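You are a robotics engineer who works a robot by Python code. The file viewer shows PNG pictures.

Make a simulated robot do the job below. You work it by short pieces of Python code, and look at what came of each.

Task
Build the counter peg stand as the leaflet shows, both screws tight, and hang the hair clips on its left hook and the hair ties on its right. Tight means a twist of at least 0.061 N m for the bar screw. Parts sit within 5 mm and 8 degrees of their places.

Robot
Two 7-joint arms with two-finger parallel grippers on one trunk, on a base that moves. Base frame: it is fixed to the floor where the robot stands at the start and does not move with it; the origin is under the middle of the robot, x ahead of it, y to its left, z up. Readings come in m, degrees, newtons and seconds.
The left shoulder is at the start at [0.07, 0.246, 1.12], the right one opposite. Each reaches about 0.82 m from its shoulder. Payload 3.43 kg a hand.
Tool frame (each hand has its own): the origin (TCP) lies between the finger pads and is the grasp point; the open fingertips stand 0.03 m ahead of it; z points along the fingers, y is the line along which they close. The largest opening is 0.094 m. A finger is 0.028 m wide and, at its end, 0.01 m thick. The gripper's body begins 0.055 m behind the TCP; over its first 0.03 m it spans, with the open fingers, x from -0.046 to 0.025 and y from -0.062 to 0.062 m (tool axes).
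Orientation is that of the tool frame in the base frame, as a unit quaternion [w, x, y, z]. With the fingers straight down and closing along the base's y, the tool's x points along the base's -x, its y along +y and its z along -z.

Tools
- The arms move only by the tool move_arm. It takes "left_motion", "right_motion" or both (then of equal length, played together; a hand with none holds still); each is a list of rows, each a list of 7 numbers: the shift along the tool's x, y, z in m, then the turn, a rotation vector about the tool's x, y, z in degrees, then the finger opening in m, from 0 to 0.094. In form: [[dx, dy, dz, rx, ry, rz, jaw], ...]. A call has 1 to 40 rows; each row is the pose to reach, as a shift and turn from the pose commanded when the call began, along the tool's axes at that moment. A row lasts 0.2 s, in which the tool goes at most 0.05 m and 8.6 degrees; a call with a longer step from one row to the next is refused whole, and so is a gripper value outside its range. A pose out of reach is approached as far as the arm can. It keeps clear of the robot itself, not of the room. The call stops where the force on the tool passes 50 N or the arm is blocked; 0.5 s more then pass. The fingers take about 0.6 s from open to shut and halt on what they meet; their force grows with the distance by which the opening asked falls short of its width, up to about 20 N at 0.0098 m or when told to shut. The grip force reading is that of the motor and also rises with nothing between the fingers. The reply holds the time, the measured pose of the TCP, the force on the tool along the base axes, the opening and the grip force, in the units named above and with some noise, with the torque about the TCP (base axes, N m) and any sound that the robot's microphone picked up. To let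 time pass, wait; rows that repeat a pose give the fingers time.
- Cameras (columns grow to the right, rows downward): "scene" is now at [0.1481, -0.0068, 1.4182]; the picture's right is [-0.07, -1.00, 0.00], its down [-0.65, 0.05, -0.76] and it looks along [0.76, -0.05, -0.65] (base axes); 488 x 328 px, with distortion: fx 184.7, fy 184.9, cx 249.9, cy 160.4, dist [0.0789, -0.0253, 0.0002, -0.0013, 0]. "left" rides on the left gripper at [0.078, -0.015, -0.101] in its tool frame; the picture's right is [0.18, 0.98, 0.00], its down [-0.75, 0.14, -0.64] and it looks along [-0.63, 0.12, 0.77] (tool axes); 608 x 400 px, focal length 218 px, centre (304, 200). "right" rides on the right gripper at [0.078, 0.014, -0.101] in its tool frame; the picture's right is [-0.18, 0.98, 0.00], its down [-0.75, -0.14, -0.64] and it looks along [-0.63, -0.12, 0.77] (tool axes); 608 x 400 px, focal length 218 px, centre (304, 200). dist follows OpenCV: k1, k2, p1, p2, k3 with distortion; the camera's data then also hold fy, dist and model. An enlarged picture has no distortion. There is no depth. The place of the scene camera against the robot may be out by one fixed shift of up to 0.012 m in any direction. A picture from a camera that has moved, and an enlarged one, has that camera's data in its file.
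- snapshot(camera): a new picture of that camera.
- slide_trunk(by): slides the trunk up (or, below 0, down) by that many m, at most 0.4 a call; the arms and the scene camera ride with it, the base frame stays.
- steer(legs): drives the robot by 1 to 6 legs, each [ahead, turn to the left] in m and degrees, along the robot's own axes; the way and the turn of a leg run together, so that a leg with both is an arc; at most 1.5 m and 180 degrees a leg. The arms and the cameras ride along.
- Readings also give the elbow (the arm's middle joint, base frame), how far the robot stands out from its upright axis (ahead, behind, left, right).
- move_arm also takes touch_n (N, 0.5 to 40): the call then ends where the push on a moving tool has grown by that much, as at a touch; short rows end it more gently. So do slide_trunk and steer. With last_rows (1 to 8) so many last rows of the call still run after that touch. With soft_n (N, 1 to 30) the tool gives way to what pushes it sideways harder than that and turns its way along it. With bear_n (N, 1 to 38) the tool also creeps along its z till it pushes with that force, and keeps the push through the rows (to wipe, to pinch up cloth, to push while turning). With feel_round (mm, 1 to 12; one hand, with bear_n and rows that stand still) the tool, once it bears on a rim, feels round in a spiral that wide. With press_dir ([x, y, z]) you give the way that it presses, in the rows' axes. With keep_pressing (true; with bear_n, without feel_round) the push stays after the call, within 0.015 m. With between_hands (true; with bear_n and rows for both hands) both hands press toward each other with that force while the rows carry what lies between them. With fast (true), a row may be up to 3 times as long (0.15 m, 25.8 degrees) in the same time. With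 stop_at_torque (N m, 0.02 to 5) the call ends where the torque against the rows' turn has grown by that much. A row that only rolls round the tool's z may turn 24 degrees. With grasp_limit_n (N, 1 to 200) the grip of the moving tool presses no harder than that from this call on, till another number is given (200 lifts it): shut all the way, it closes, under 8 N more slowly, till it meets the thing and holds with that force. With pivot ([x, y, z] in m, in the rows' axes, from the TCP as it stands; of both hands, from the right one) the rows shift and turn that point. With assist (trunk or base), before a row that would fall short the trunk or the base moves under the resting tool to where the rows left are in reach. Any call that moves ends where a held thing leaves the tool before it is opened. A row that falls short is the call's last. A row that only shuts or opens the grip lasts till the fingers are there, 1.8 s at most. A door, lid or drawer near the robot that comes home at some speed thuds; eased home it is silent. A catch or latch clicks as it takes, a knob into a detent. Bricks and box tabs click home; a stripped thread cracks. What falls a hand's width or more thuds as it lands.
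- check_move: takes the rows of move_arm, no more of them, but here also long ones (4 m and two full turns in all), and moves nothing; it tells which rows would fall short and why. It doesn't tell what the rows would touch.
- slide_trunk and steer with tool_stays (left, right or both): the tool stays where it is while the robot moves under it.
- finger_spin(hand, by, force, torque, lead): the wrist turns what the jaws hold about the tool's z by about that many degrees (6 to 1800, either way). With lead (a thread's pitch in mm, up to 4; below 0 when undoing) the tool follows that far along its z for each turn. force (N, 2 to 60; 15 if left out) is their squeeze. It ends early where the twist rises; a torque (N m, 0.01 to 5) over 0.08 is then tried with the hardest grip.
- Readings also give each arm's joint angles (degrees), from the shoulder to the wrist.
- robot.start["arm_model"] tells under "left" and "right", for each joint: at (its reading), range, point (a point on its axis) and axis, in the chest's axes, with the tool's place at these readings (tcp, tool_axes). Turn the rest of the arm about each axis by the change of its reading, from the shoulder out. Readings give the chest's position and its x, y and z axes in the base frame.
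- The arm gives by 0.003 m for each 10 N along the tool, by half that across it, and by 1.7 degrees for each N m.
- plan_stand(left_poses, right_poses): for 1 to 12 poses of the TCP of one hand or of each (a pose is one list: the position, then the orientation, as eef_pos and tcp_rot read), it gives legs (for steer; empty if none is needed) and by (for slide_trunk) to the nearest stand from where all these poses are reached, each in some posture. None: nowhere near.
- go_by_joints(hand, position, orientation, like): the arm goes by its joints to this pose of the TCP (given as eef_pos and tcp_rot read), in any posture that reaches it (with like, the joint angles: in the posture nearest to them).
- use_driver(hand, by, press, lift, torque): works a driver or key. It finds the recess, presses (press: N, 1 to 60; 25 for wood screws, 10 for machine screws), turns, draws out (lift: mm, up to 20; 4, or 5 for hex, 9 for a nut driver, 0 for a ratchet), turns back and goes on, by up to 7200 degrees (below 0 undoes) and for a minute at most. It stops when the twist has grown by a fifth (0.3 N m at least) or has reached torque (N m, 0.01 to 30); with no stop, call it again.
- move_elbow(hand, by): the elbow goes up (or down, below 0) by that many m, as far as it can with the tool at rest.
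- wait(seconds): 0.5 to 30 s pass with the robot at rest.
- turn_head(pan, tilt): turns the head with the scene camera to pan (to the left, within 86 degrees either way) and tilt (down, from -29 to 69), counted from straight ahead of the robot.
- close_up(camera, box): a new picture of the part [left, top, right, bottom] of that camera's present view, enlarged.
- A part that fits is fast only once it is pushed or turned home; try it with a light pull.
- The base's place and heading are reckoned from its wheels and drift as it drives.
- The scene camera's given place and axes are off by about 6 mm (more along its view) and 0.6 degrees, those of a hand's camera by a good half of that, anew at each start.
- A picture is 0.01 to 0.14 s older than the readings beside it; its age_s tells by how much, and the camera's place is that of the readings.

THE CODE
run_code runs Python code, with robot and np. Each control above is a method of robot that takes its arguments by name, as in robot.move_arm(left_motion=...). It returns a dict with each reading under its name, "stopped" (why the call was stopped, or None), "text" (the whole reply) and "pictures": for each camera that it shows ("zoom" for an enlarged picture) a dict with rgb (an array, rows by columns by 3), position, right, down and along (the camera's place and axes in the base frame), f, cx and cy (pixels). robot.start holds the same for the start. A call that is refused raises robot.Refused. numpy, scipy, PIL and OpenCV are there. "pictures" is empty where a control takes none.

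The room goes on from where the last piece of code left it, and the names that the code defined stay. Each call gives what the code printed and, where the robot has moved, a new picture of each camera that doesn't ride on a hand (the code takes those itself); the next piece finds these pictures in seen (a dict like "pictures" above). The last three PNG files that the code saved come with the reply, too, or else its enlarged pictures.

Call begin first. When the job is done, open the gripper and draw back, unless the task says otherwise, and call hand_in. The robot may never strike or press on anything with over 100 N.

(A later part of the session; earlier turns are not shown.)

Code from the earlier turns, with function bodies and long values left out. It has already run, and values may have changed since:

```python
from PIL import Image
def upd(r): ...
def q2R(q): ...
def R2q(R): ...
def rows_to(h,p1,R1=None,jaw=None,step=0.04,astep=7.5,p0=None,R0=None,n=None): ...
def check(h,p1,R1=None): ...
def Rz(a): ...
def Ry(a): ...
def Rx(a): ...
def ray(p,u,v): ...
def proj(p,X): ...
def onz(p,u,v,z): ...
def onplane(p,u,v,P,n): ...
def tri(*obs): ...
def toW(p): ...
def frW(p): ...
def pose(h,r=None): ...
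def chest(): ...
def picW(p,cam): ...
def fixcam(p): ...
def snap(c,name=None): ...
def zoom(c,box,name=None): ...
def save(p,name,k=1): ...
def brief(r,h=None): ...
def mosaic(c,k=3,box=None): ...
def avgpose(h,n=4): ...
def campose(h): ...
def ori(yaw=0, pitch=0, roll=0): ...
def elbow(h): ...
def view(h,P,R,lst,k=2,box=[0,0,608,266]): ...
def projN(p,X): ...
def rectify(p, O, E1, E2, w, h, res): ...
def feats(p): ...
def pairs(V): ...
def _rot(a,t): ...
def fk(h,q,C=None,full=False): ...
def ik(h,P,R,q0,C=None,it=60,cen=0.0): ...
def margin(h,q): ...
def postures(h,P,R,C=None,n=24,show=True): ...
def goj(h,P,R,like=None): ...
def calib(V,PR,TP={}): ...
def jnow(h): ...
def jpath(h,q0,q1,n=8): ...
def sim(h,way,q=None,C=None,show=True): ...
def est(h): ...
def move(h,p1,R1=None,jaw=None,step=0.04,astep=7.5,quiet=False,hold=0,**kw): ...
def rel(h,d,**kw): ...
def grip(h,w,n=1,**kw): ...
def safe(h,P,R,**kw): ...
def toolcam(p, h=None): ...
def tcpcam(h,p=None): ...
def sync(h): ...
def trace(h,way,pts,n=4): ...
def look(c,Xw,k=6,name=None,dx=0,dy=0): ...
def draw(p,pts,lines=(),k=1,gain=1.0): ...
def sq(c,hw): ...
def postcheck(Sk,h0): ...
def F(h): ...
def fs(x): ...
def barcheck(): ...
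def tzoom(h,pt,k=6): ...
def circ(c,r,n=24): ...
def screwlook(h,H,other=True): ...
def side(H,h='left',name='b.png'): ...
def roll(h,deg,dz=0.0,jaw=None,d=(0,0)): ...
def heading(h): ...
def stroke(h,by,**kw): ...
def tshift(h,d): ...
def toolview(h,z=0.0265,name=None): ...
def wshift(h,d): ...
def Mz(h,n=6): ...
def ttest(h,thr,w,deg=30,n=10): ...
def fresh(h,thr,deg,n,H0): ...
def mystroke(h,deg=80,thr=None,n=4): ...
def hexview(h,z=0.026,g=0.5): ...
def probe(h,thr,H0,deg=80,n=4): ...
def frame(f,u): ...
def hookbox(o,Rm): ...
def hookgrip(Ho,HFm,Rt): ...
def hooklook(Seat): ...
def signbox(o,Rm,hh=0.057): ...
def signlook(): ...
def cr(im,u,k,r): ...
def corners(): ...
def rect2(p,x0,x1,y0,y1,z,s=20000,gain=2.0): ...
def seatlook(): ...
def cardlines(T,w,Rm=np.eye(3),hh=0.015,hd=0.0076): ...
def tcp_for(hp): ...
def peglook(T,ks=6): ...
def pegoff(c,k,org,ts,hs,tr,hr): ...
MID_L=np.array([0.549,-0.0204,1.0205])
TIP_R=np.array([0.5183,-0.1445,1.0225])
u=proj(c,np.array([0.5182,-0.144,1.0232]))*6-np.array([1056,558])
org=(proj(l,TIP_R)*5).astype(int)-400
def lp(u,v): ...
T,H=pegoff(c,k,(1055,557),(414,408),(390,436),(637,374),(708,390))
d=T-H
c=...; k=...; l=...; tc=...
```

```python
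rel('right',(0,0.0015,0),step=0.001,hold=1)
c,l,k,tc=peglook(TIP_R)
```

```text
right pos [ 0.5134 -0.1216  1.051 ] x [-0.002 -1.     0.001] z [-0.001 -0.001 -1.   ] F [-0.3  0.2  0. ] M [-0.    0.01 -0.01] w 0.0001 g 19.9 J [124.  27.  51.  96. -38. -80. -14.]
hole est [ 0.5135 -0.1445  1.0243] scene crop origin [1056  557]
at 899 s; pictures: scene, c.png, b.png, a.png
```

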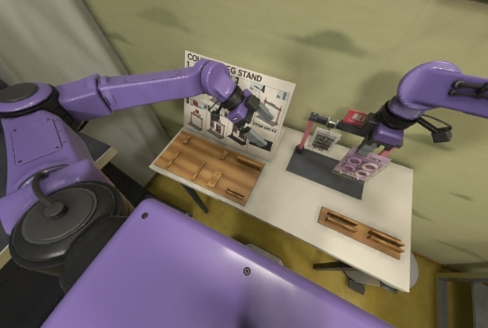

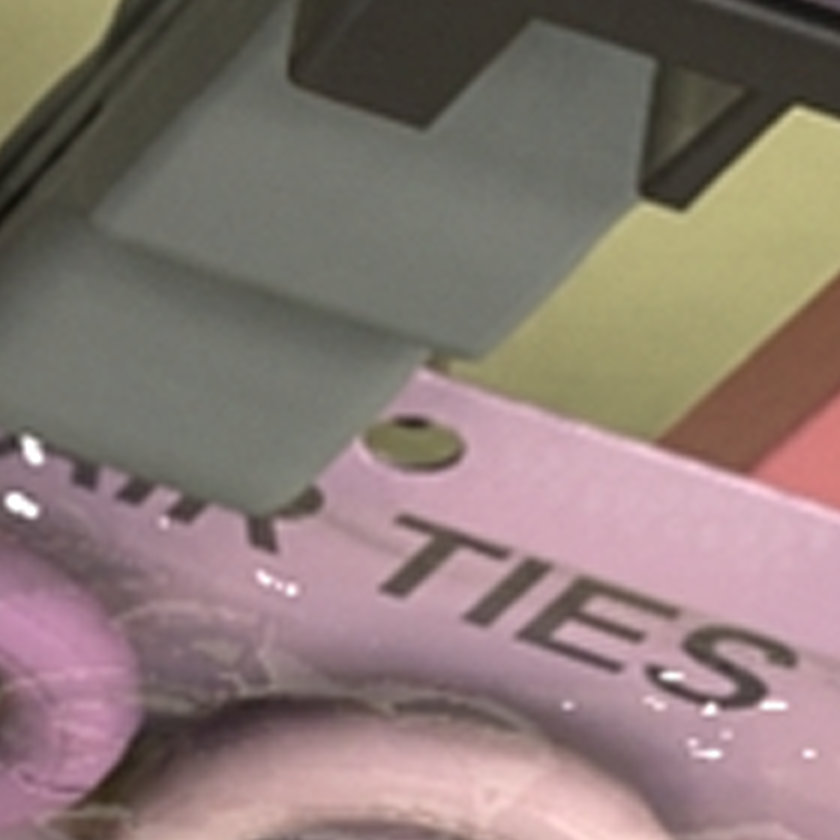

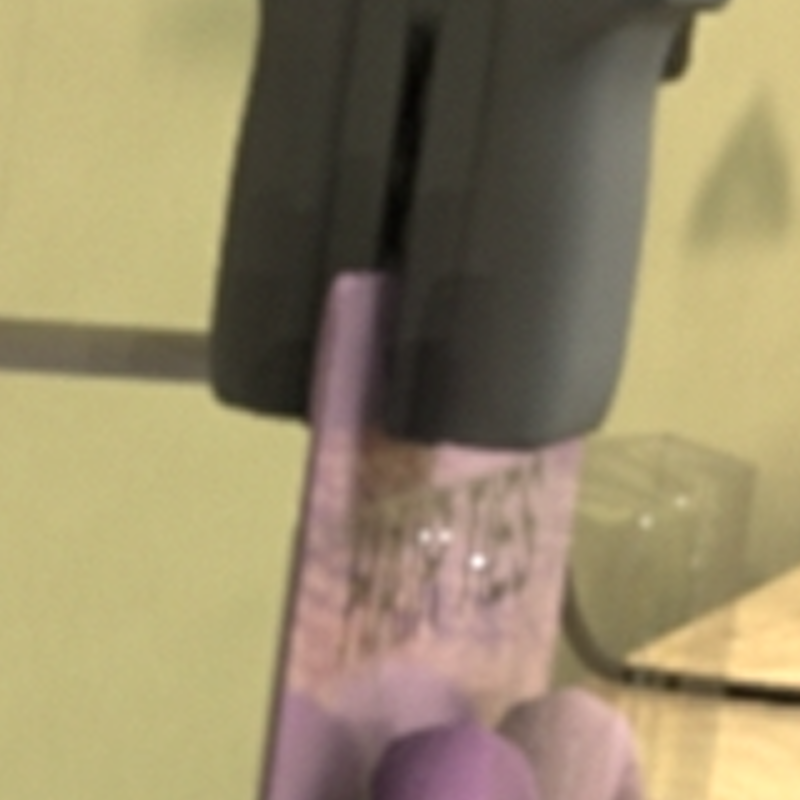

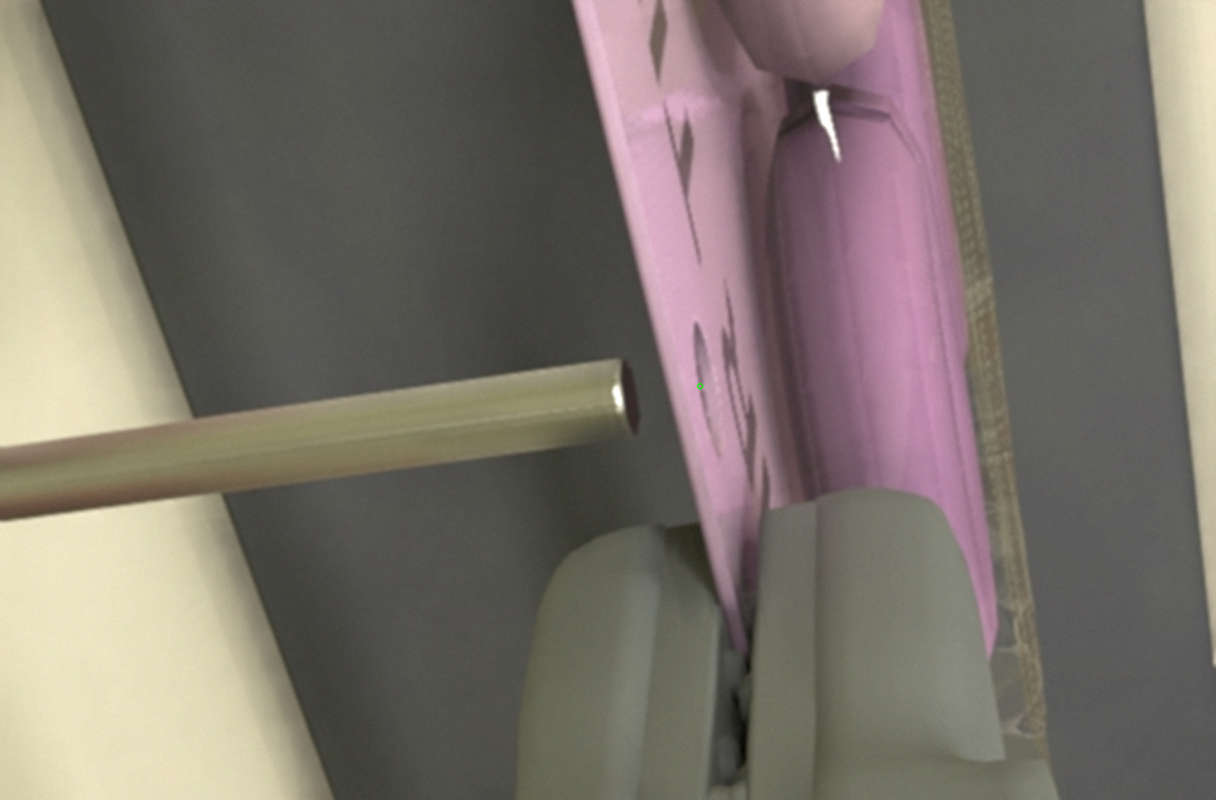

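```python
T,H=pegoff(c,k,(1056,557),(415,413),(413,444),(626,397),(708,390))
org=(proj(l,TIP_R)*5).astype(int)-400
pz=onplane(l,*lp(200,355),T,np.array([0,1,0])); cz=onplane(l,*lp(350,271),H+[0,0.05,0],np.array([0,1,0]))
dzl=pz[2]+0.07*(pz[0]-T[0])-(cz[2]-0.0076); print(pz,cz,'left-view dz',dzl)
dz=0.5*(dzl+(T-H)[2]); print(dz)
rel('right',(0.0,0,dz),step=0.001,quiet=True)
rel('right',(0.013,0,-0.0003),step=0.0012,touch_n=2)
c,l,k,tc=peglook(TIP_R)
```

```text
tip [ 0.5179 -0.1437  1.0235] [0.1 0.1] hole [ 0.5137 -0.1436  1.0246] [0.3 0.3] offset mm [ 4.2 -0.1 -1.1]
[ 0.5323 -0.1437  1.0235] [ 0.5129 -0.0936  1.0337] left-view dz -0.0015495678665538026
-0.001322157667280166
right pos [ 0.5193 -0.1214  1.0493] x [-0.002 -1.     0.001] z [-0.001 -0.001 -1.   ] F [-0.9  0.3 -0.4] M [ 0.03 -0.02 -0.03] w 0.0001 g 20.1 J [123.  26.  51.  95. -37. -80. -15.]
STOPPED: stopped in row 9 (right hand): the force on the tool changed by as much as was asked; the commanded pose now lies on the row's line, as far along as the tool got
  > stopped in row 9 (right hand): the force on the tool changed by as much as was asked; the commanded pose now lies on the row's line, as far along as the tool got
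hole est [ 0.5193 -0.1442  1.0229] scene crop origin [1057  575]
at 902 s; pictures: scene, c.png, b.png, a.png
```

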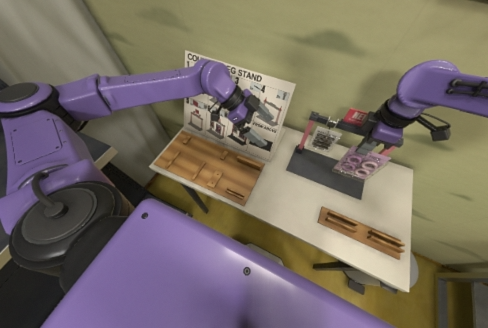

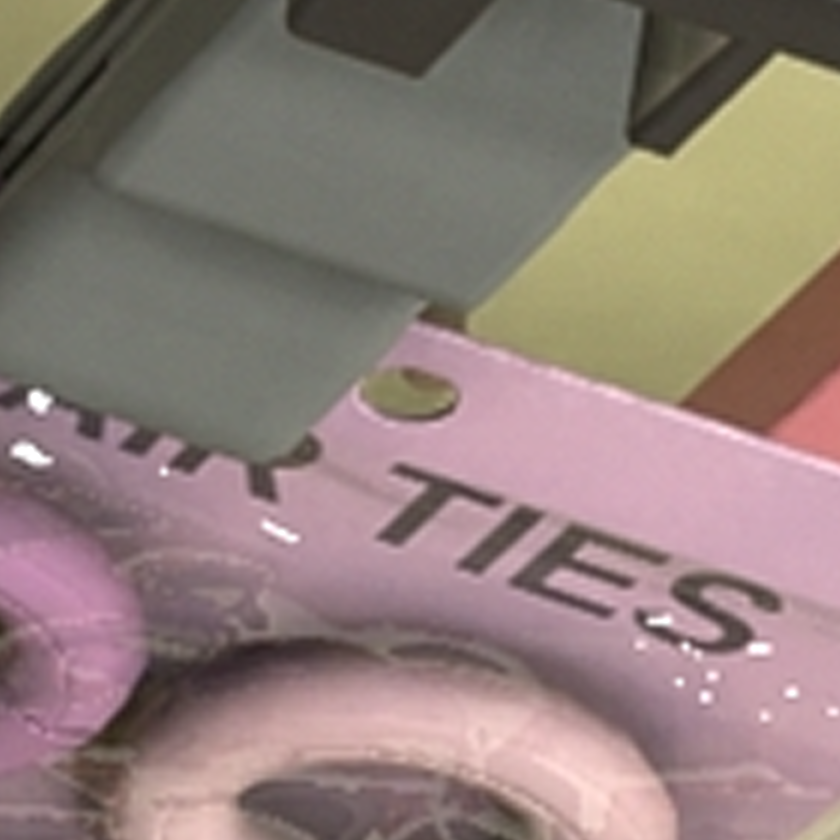

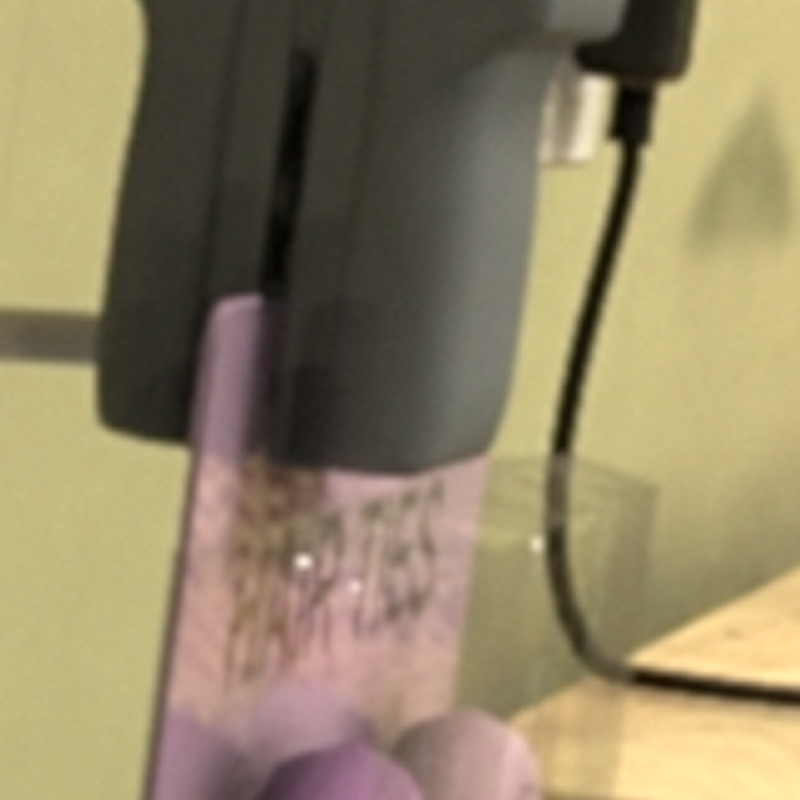

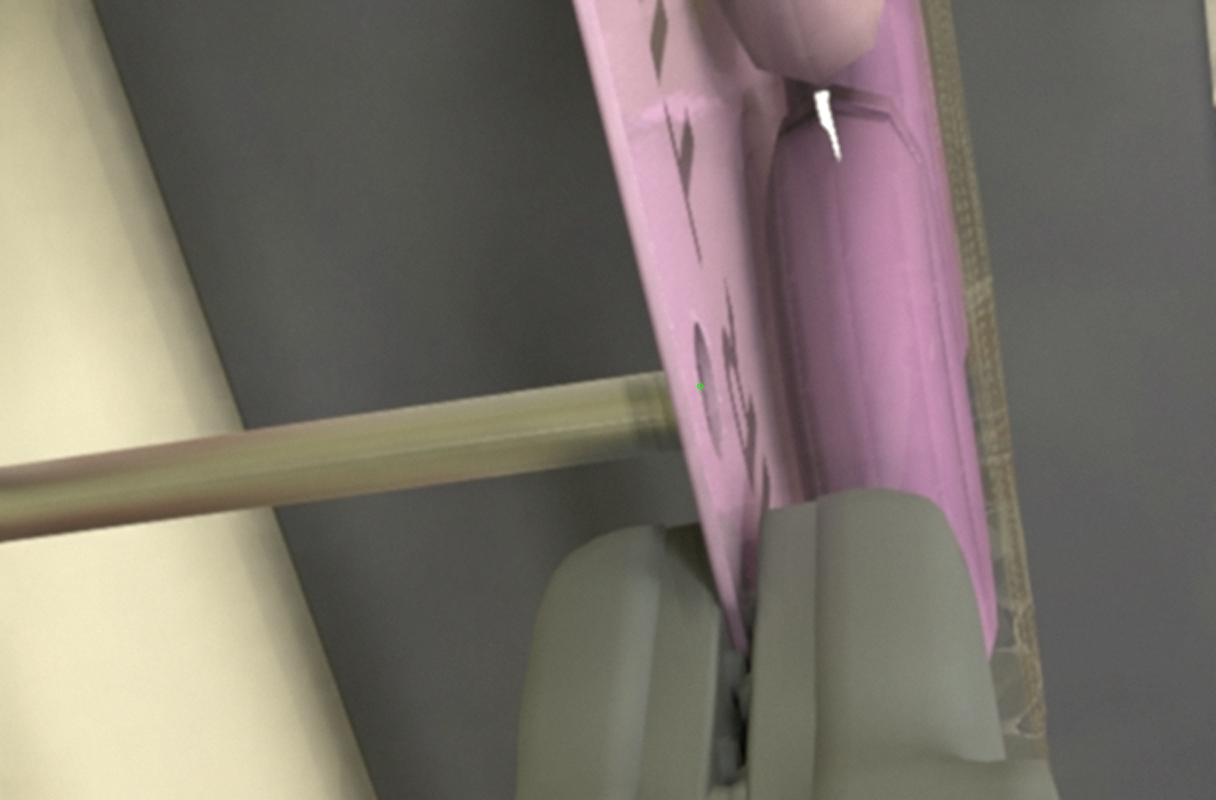

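```python
rel('right',(-0.003,0,0),step=0.001,quiet=True)
rel('right',(0,0,0.0015),step=0.001,hold=1)
c,l,k,tc=peglook(TIP_R)
```

```text
right pos [ 0.5193 -0.1208  1.0501] x [-0.002 -1.     0.001] z [-0.001 -0.001 -1.   ] F [-0.6 -0.2  0. ] M [-0.03  0.02  0.01] w 0.0001 g 19.9 J [123.  26.  51.  95. -37. -80. -15.]
hole est [ 0.5176 -0.1441  1.0244] scene crop origin [1056  558]
at 904 s; pictures: scene, c.png, b.png, a.png
```

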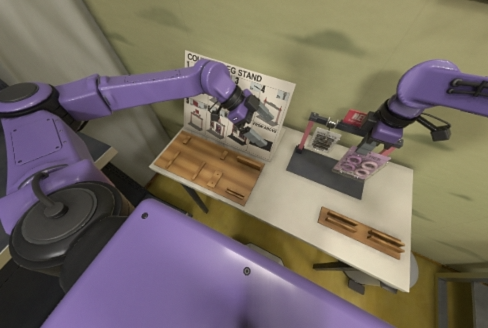

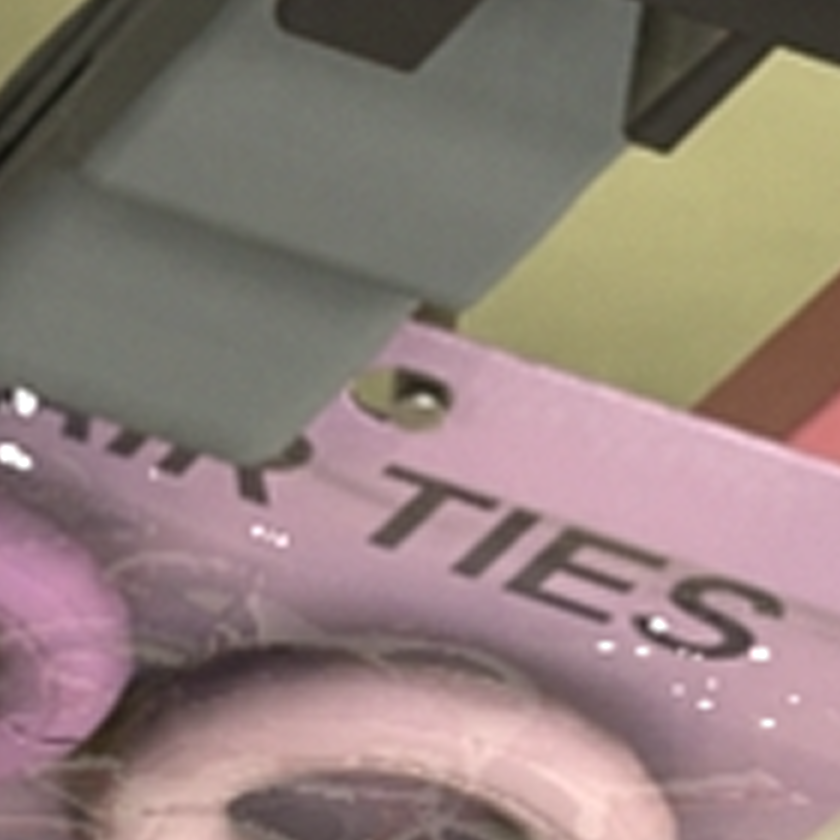

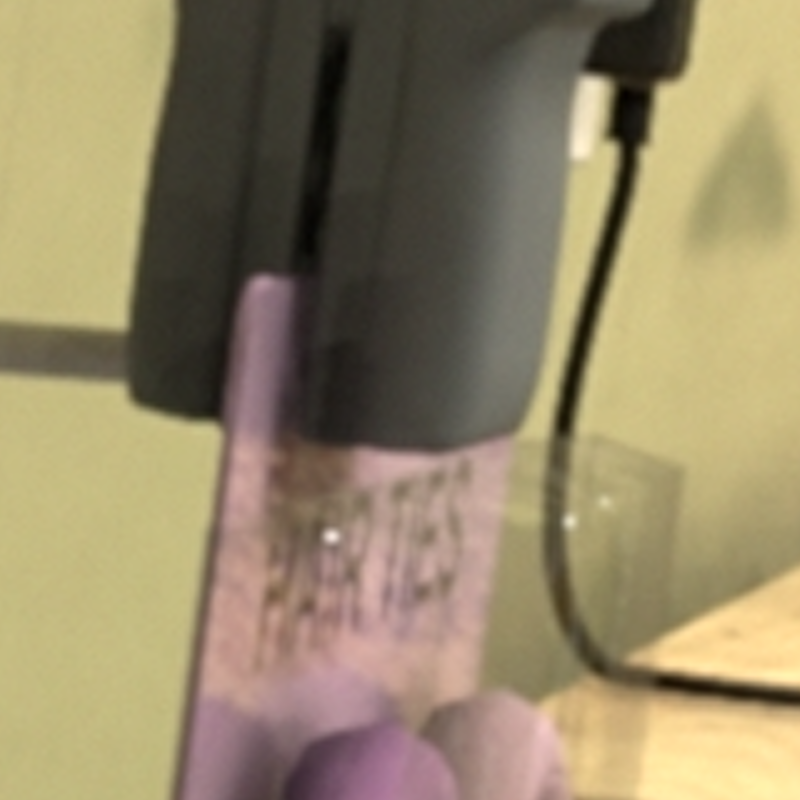

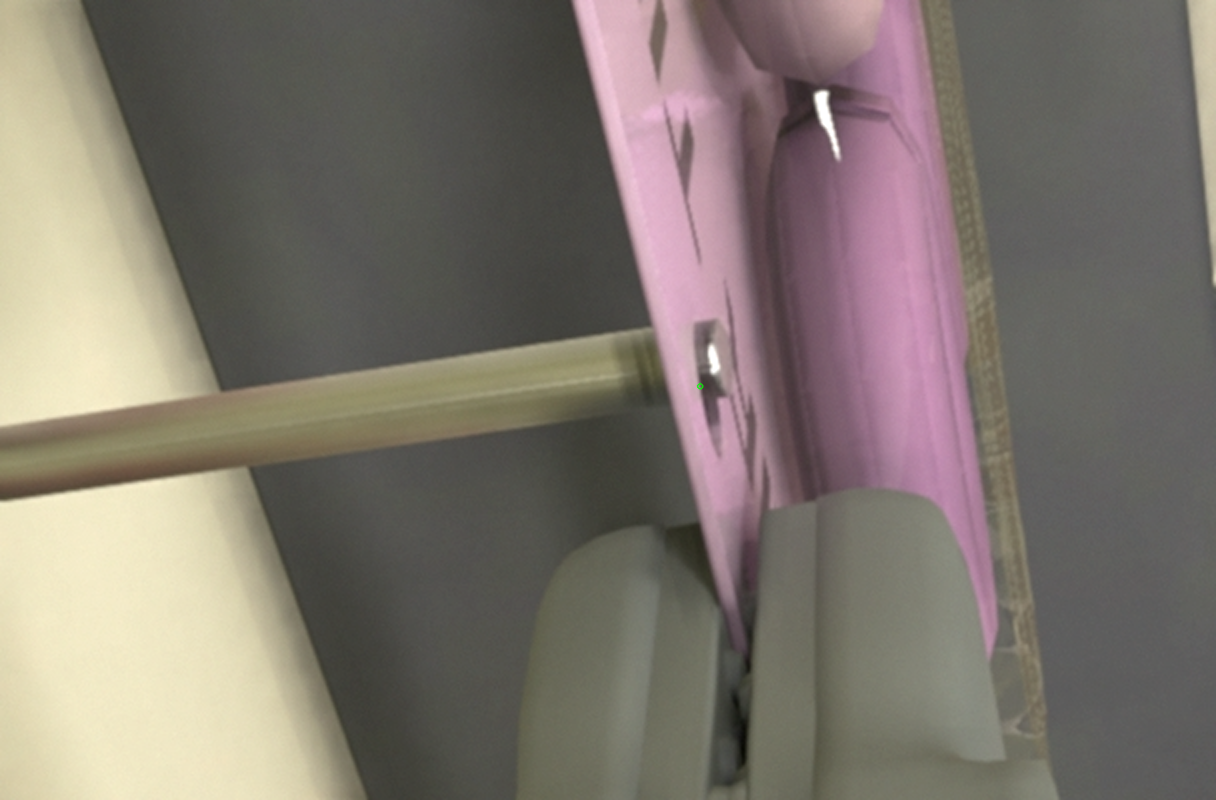

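```python
rel('right',(0.0015,-0.0009,-0.0003),step=0.001,hold=1)
rel('right',(0.011,0,-0.0007),step=0.0012,touch_n=2.5)
c,l,k,tc=peglook(TIP_R+[0.01,0,0])
l2=look('left',np.array([0.56,-0.10,1.09]),k=4); Image.fromarray(draw(l2,[],k=2,gain=1.4)[::-1,::-1]).save('b.png')
```

```text
right pos [ 0.5192 -0.121   1.0502] x [-0.002 -1.     0.001] z [-0.001 -0.001 -1.   ] F [-0.  -0.6  0.1] M [ 0.01 -0.03 -0.02] w 0.0001 g 20.6 J [123.  26.  51.  95. -37. -80. -15.]
right pos [ 0.531  -0.1224  1.0491] x [-0.002 -1.     0.001] z [-0.001 -0.001 -1.   ] F [ 0.3  0.2 -0.1] M [-0.04  0.04  0.01] w 0.0001 g 19.8 J [122.  25.  51.  92. -37. -80. -17.]
hole est [ 0.5304 -0.1448  1.0231] scene crop origin [1074  553]
at 907 s; pictures: scene, c.png, a.png, b.png
```

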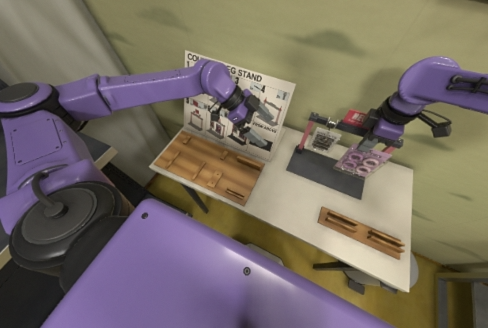

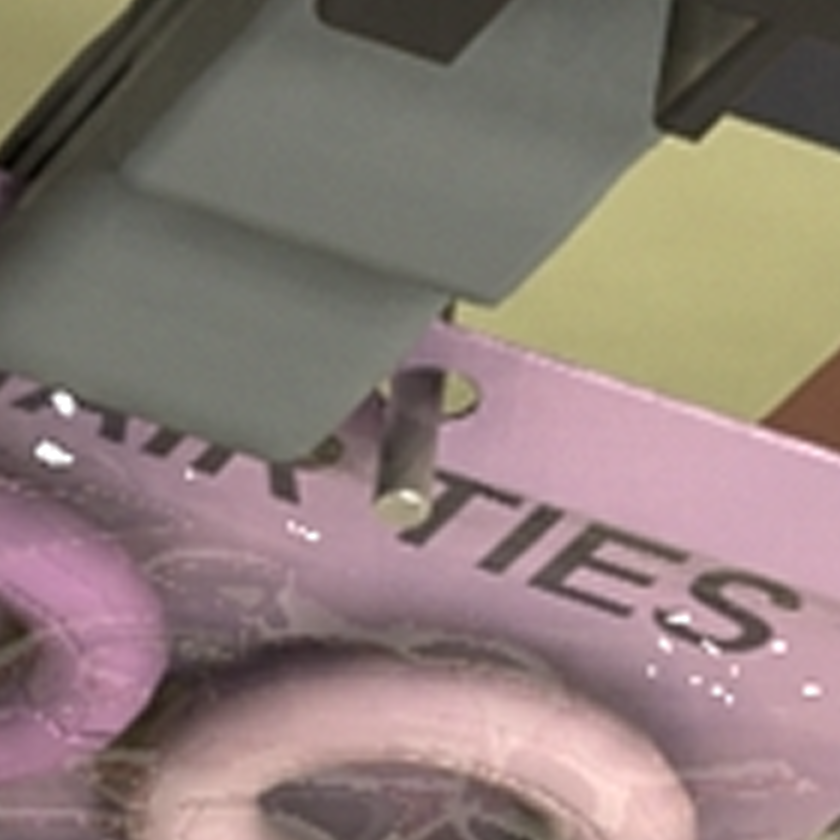

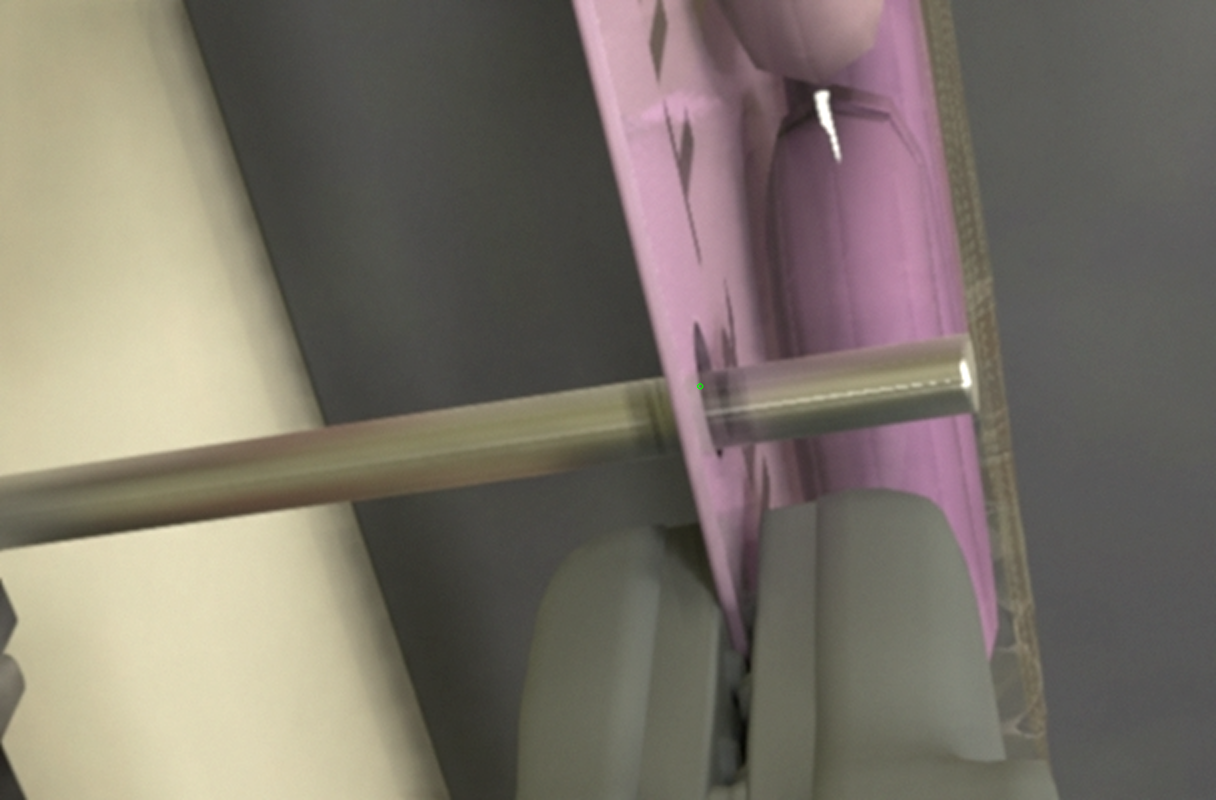

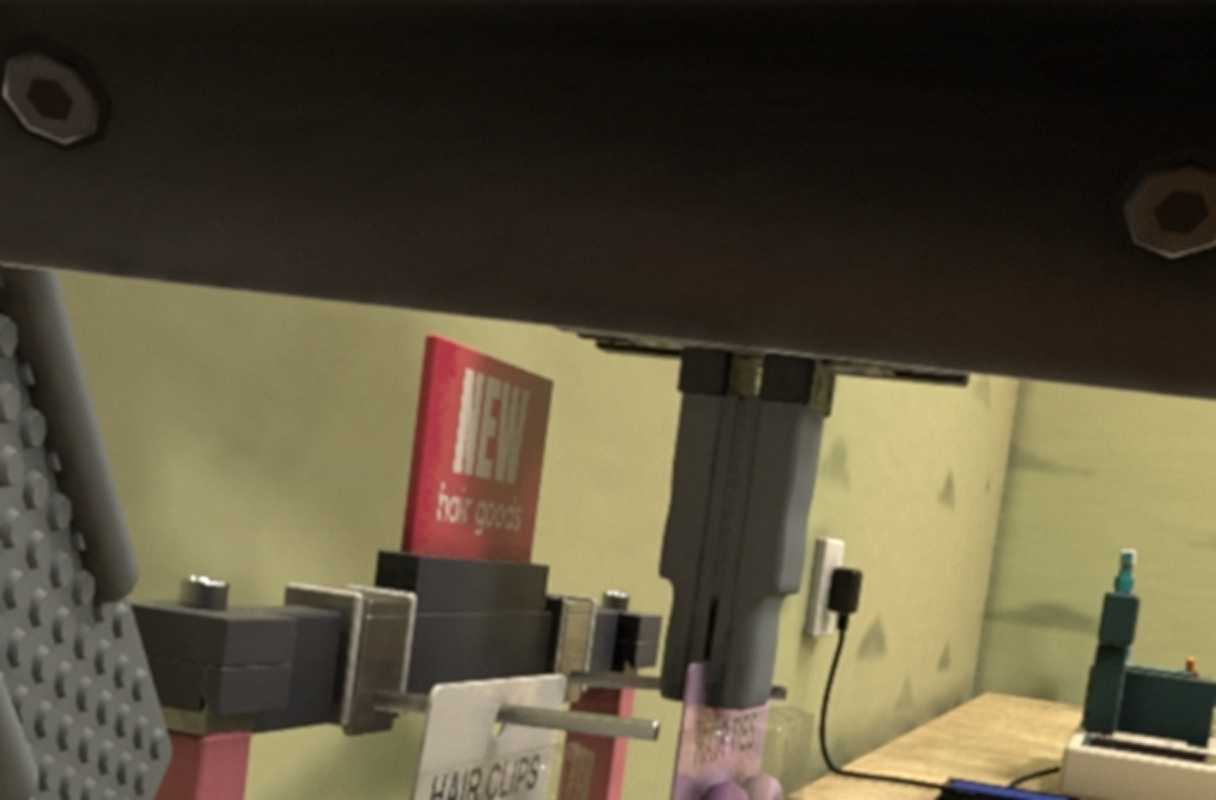

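```python
rel('right',(0.0175,0.0008,-0.0012),step=0.0018,touch_n=2.5)
MID_R=np.array([0.548,-0.1445,1.0215])
c,l,k,tc=peglook(MID_R)
l2=look('left',np.array([0.56,-0.10,1.06]),k=4); Image.fromarray(draw(l2,[],k=2,gain=1.4)[::-1,::-1]).save('b.png')
```

```text
right pos [ 0.5494 -0.1235  1.0493] x [-0.002 -1.     0.001] z [-0.001 -0.001 -1.   ] F [-0.4 -0.4  0.1] M [ 0.05 -0.    0.  ] w 0.0001 g 19.6 J [120.  23.  51.  87. -35. -82. -19.]
hole est [ 0.5483 -0.1447  1.0222] scene crop origin [1063  557]
at 909 s; pictures: scene, c.png, a.png, b.png
```

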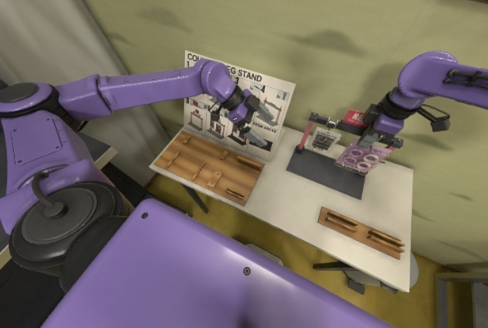

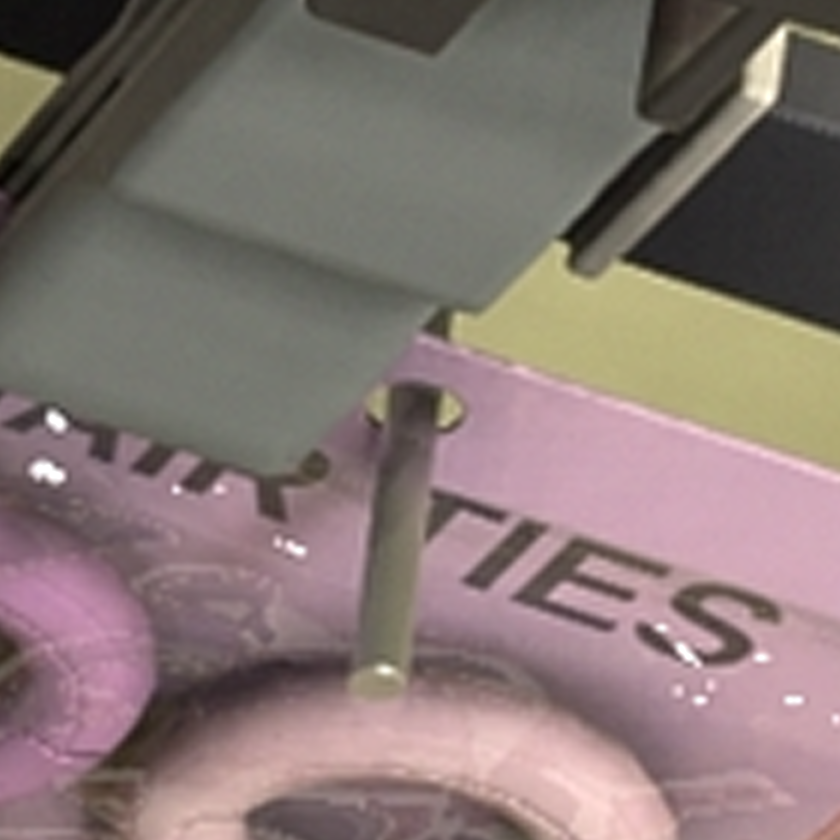

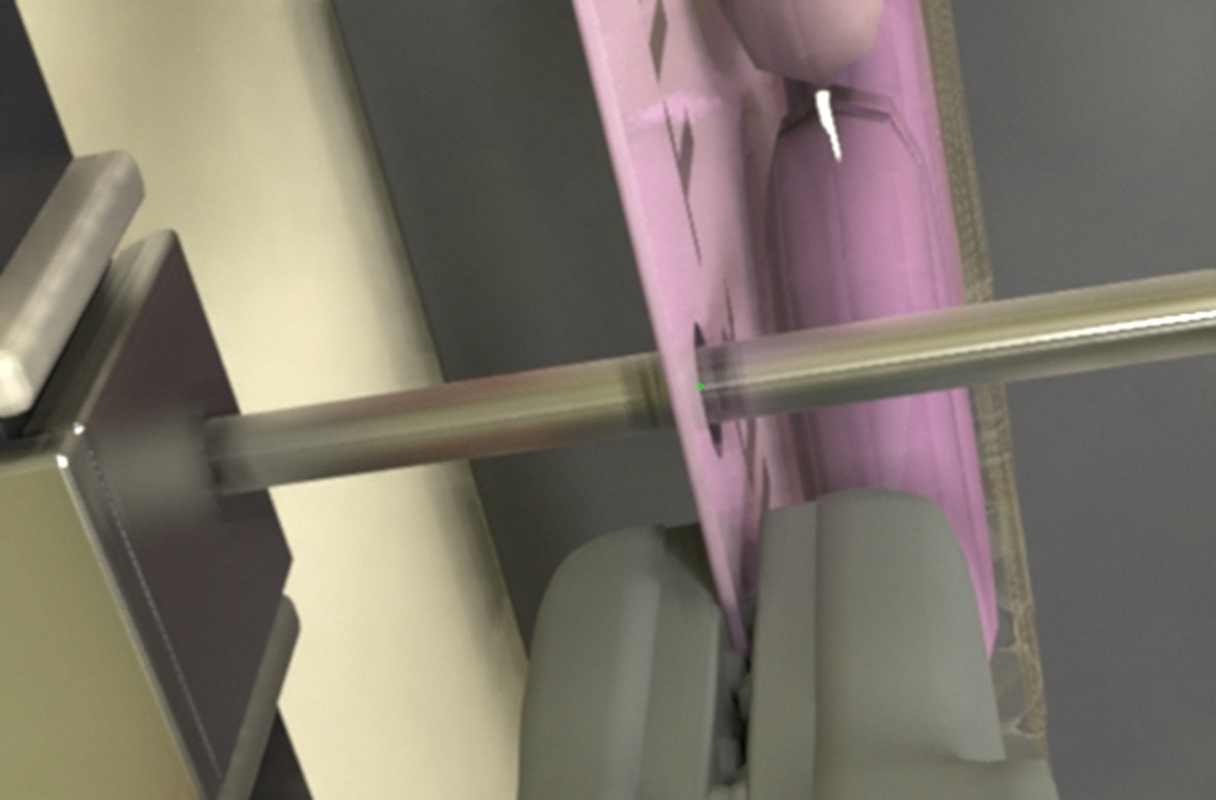

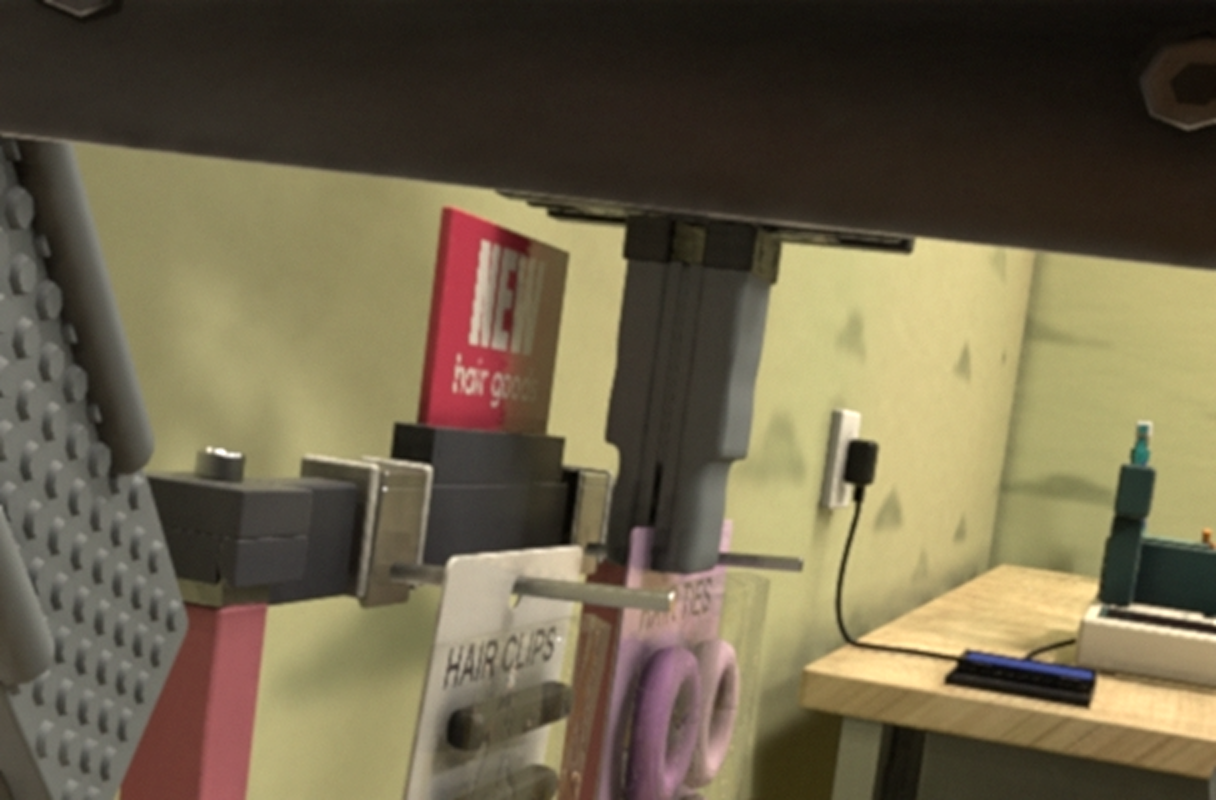

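```python
rel('right',(0,0,-0.001),step=0.0005,touch_n=2)
grip('right',0.004,n=3); grip('right',0.010,n=2)
rel('right',(0,0,0.021),step=0.004,touch_n=3)
rel('right',(-0.07,0,0.005),step=0.015)
safe('right',np.array([0.42,-0.30,1.08]),ori(70,20,0),jaw=0.094)
c=look('scene',np.array([0.56,-0.08,0.97]),k=3.2); l=look('left',MID_L+[0,-0.04,-0.05],k=2.6)
Image.fromarray(draw(c,[],k=3,gain=1.3)).save('c.png'); Image.fromarray(draw(l,[],k=2,gain=1.3)[::-1,::-1]).save('b.png')
```

```text
right pos [ 0.5493 -0.1223  1.0468] x [-0.002 -1.     0.001] z [-0.001 -0.001 -1.   ] F [ 1.1 -0.1  0.7] M [ 0.02 -0.04  0.03] w 0.0001 g 20.2 J [120.  23.  51.  87. -36. -81. -19.]
right pos [ 0.5497 -0.1221  1.0464] x [-0.002 -1.     0.001] z [-0.001 -0.001 -1.   ] F [-0.4 -0.  -0.3] M [0.02 0.03 0.02] w 0.0045 g 0.1 J [120.  23.  51.  87. -35. -81. -19.]
right pos [ 0.5488 -0.1224  1.0463] x [-0.002 -1.     0.001] z [-0.001 -0.001 -1.   ] F [-0.5  0.1  1. ] M [ 0.04 -0.02  0.01] w 0.0103 g 0.1 J [120.  24.  51.  87. -36. -81. -19.]
right pos [ 0.548  -0.1213  1.0692] x [-0.002 -1.    -0.   ] z [ 0.003  0.    -1.   ] F [-0.6 -1.  -0.1] M [ 0.01 -0.04 -0.03] w 0.0103 g 0.0 J [123.  23.  51.  87. -33. -84. -19.]
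right pos [ 0.4784 -0.1246  1.0741] x [-0.002 -1.    -0.   ] z [ 0.003  0.    -1.   ] F [ 0.8 -0.7 -0.6] M [-0.03 -0.02 -0.05] w 0.0103 g 0.0 J [130.  30.  50. 105. -36. -80. -11.]
right pos [ 0.4194 -0.2983  1.0784] x [-0.321 -0.882 -0.344] z [ 0.117  0.323 -0.939] F [-0.7 -0.4 -0.5] M [ 0.01 -0.04  0.  ] w 0.0942 g 0.1 J [152.  86.  33. 124. -46. -90.  -9.]
   elbow [ 0.11 -0.53  1.24]
at 917 s; pictures: scene, c.png, b.png
```

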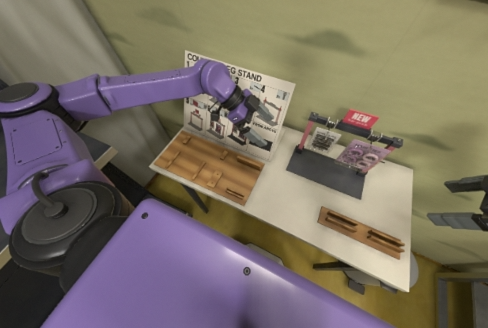

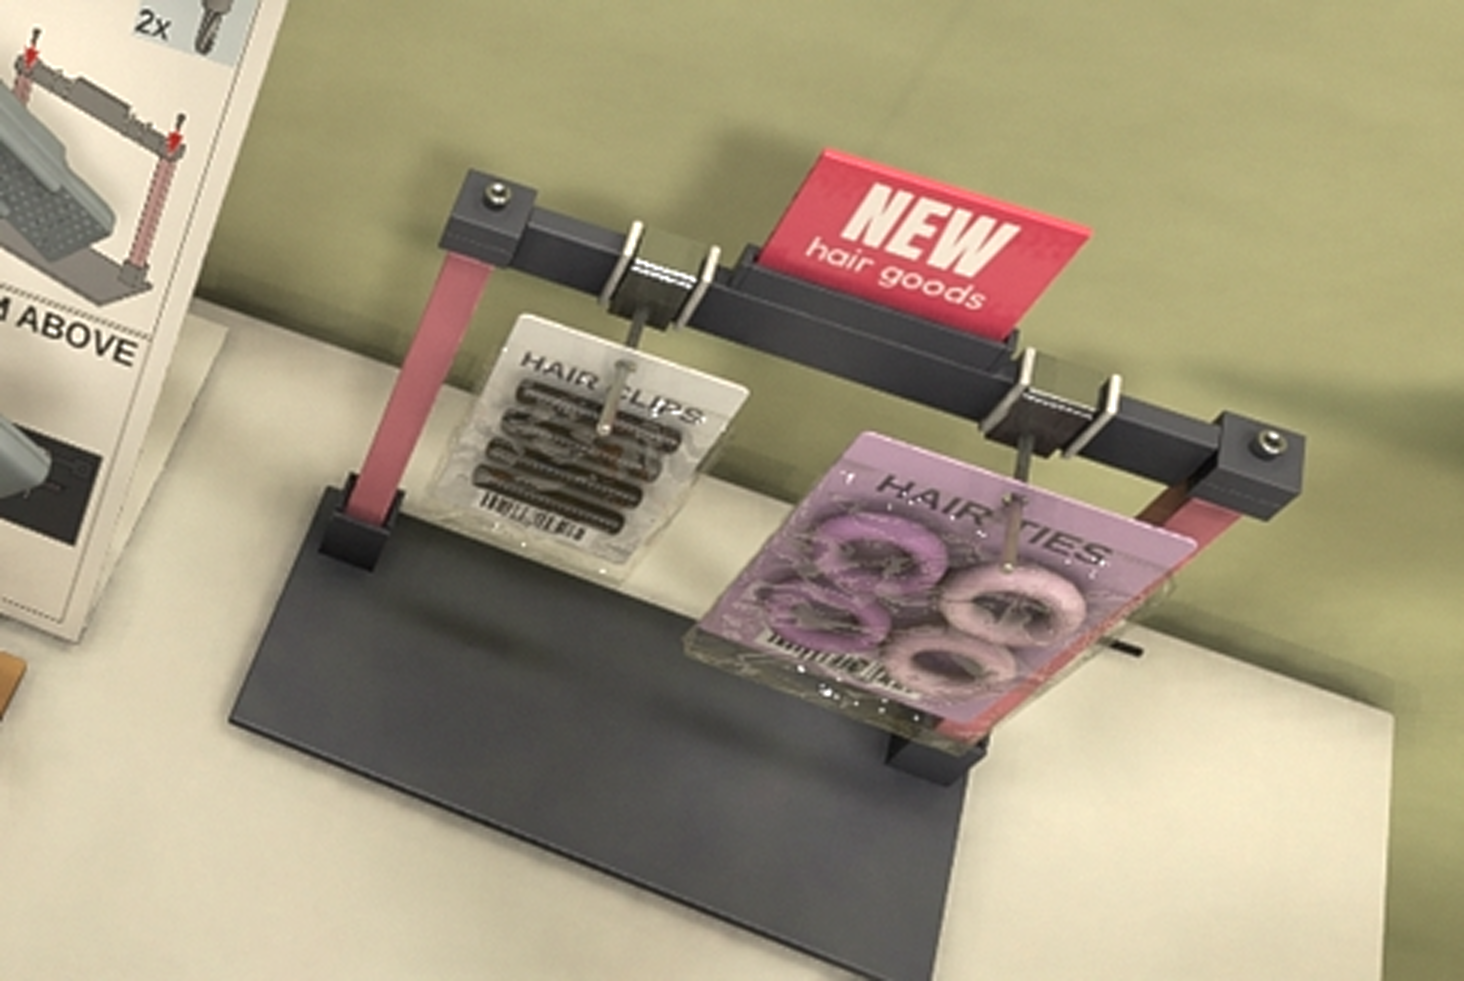

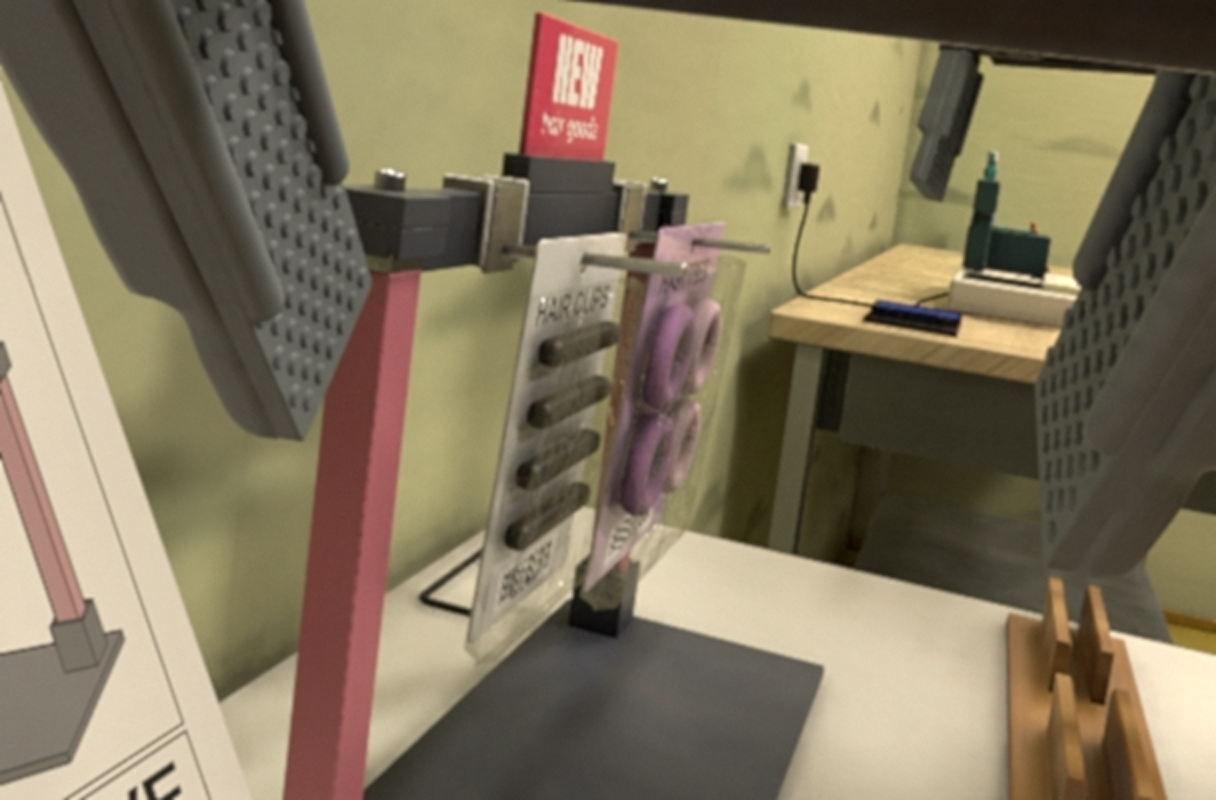

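```python
l1=look('left',np.array([0.584,0.02,1.04]),k=6)
safe('right',np.array([0.44,-0.30,1.06]),ori(45,45,0))
r1=look('right',np.array([0.584,-0.19,1.04]),k=6); r2=look('right',np.array([0.57,-0.08,0.95]),k=1.6)
def blk(y,x=0.584,z=1.04): 
    c=[np.array([x+a*0.0135,y+b*0.0135,z]) for a,b in [(1,1),(1,-1),(-1,-1),(-1,1)]]; return [(c[i],c[(i+1)%4]) for i in range(4)]
Image.fromarray(draw(l1,[],k=2,gain=1.5)[::-1,::-1]).save('a.png'); Image.fromarray(draw(r1,[],k=2,gain=1.5)[::-1,::-1]).save('b.png'); Image.fromarray(draw(r2,[],k=2,gain=1.3)[::-1,::-1]).save('c.png')
```

```text
right pos [ 0.4403 -0.2994  1.0619] x [-0.501 -0.5   -0.707] z [ 0.503  0.496 -0.708] F [ 0.1 -0.2  0.2] M [ 0.02 -0.02 -0.01] w 0.0942 g 0.0 J [149. 113.  34. 132. -71. -71.  -0.]
   elbow [ 0.04 -0.52  1.13]
at 918 s; pictures: scene, a.png, b.png, c.png
```

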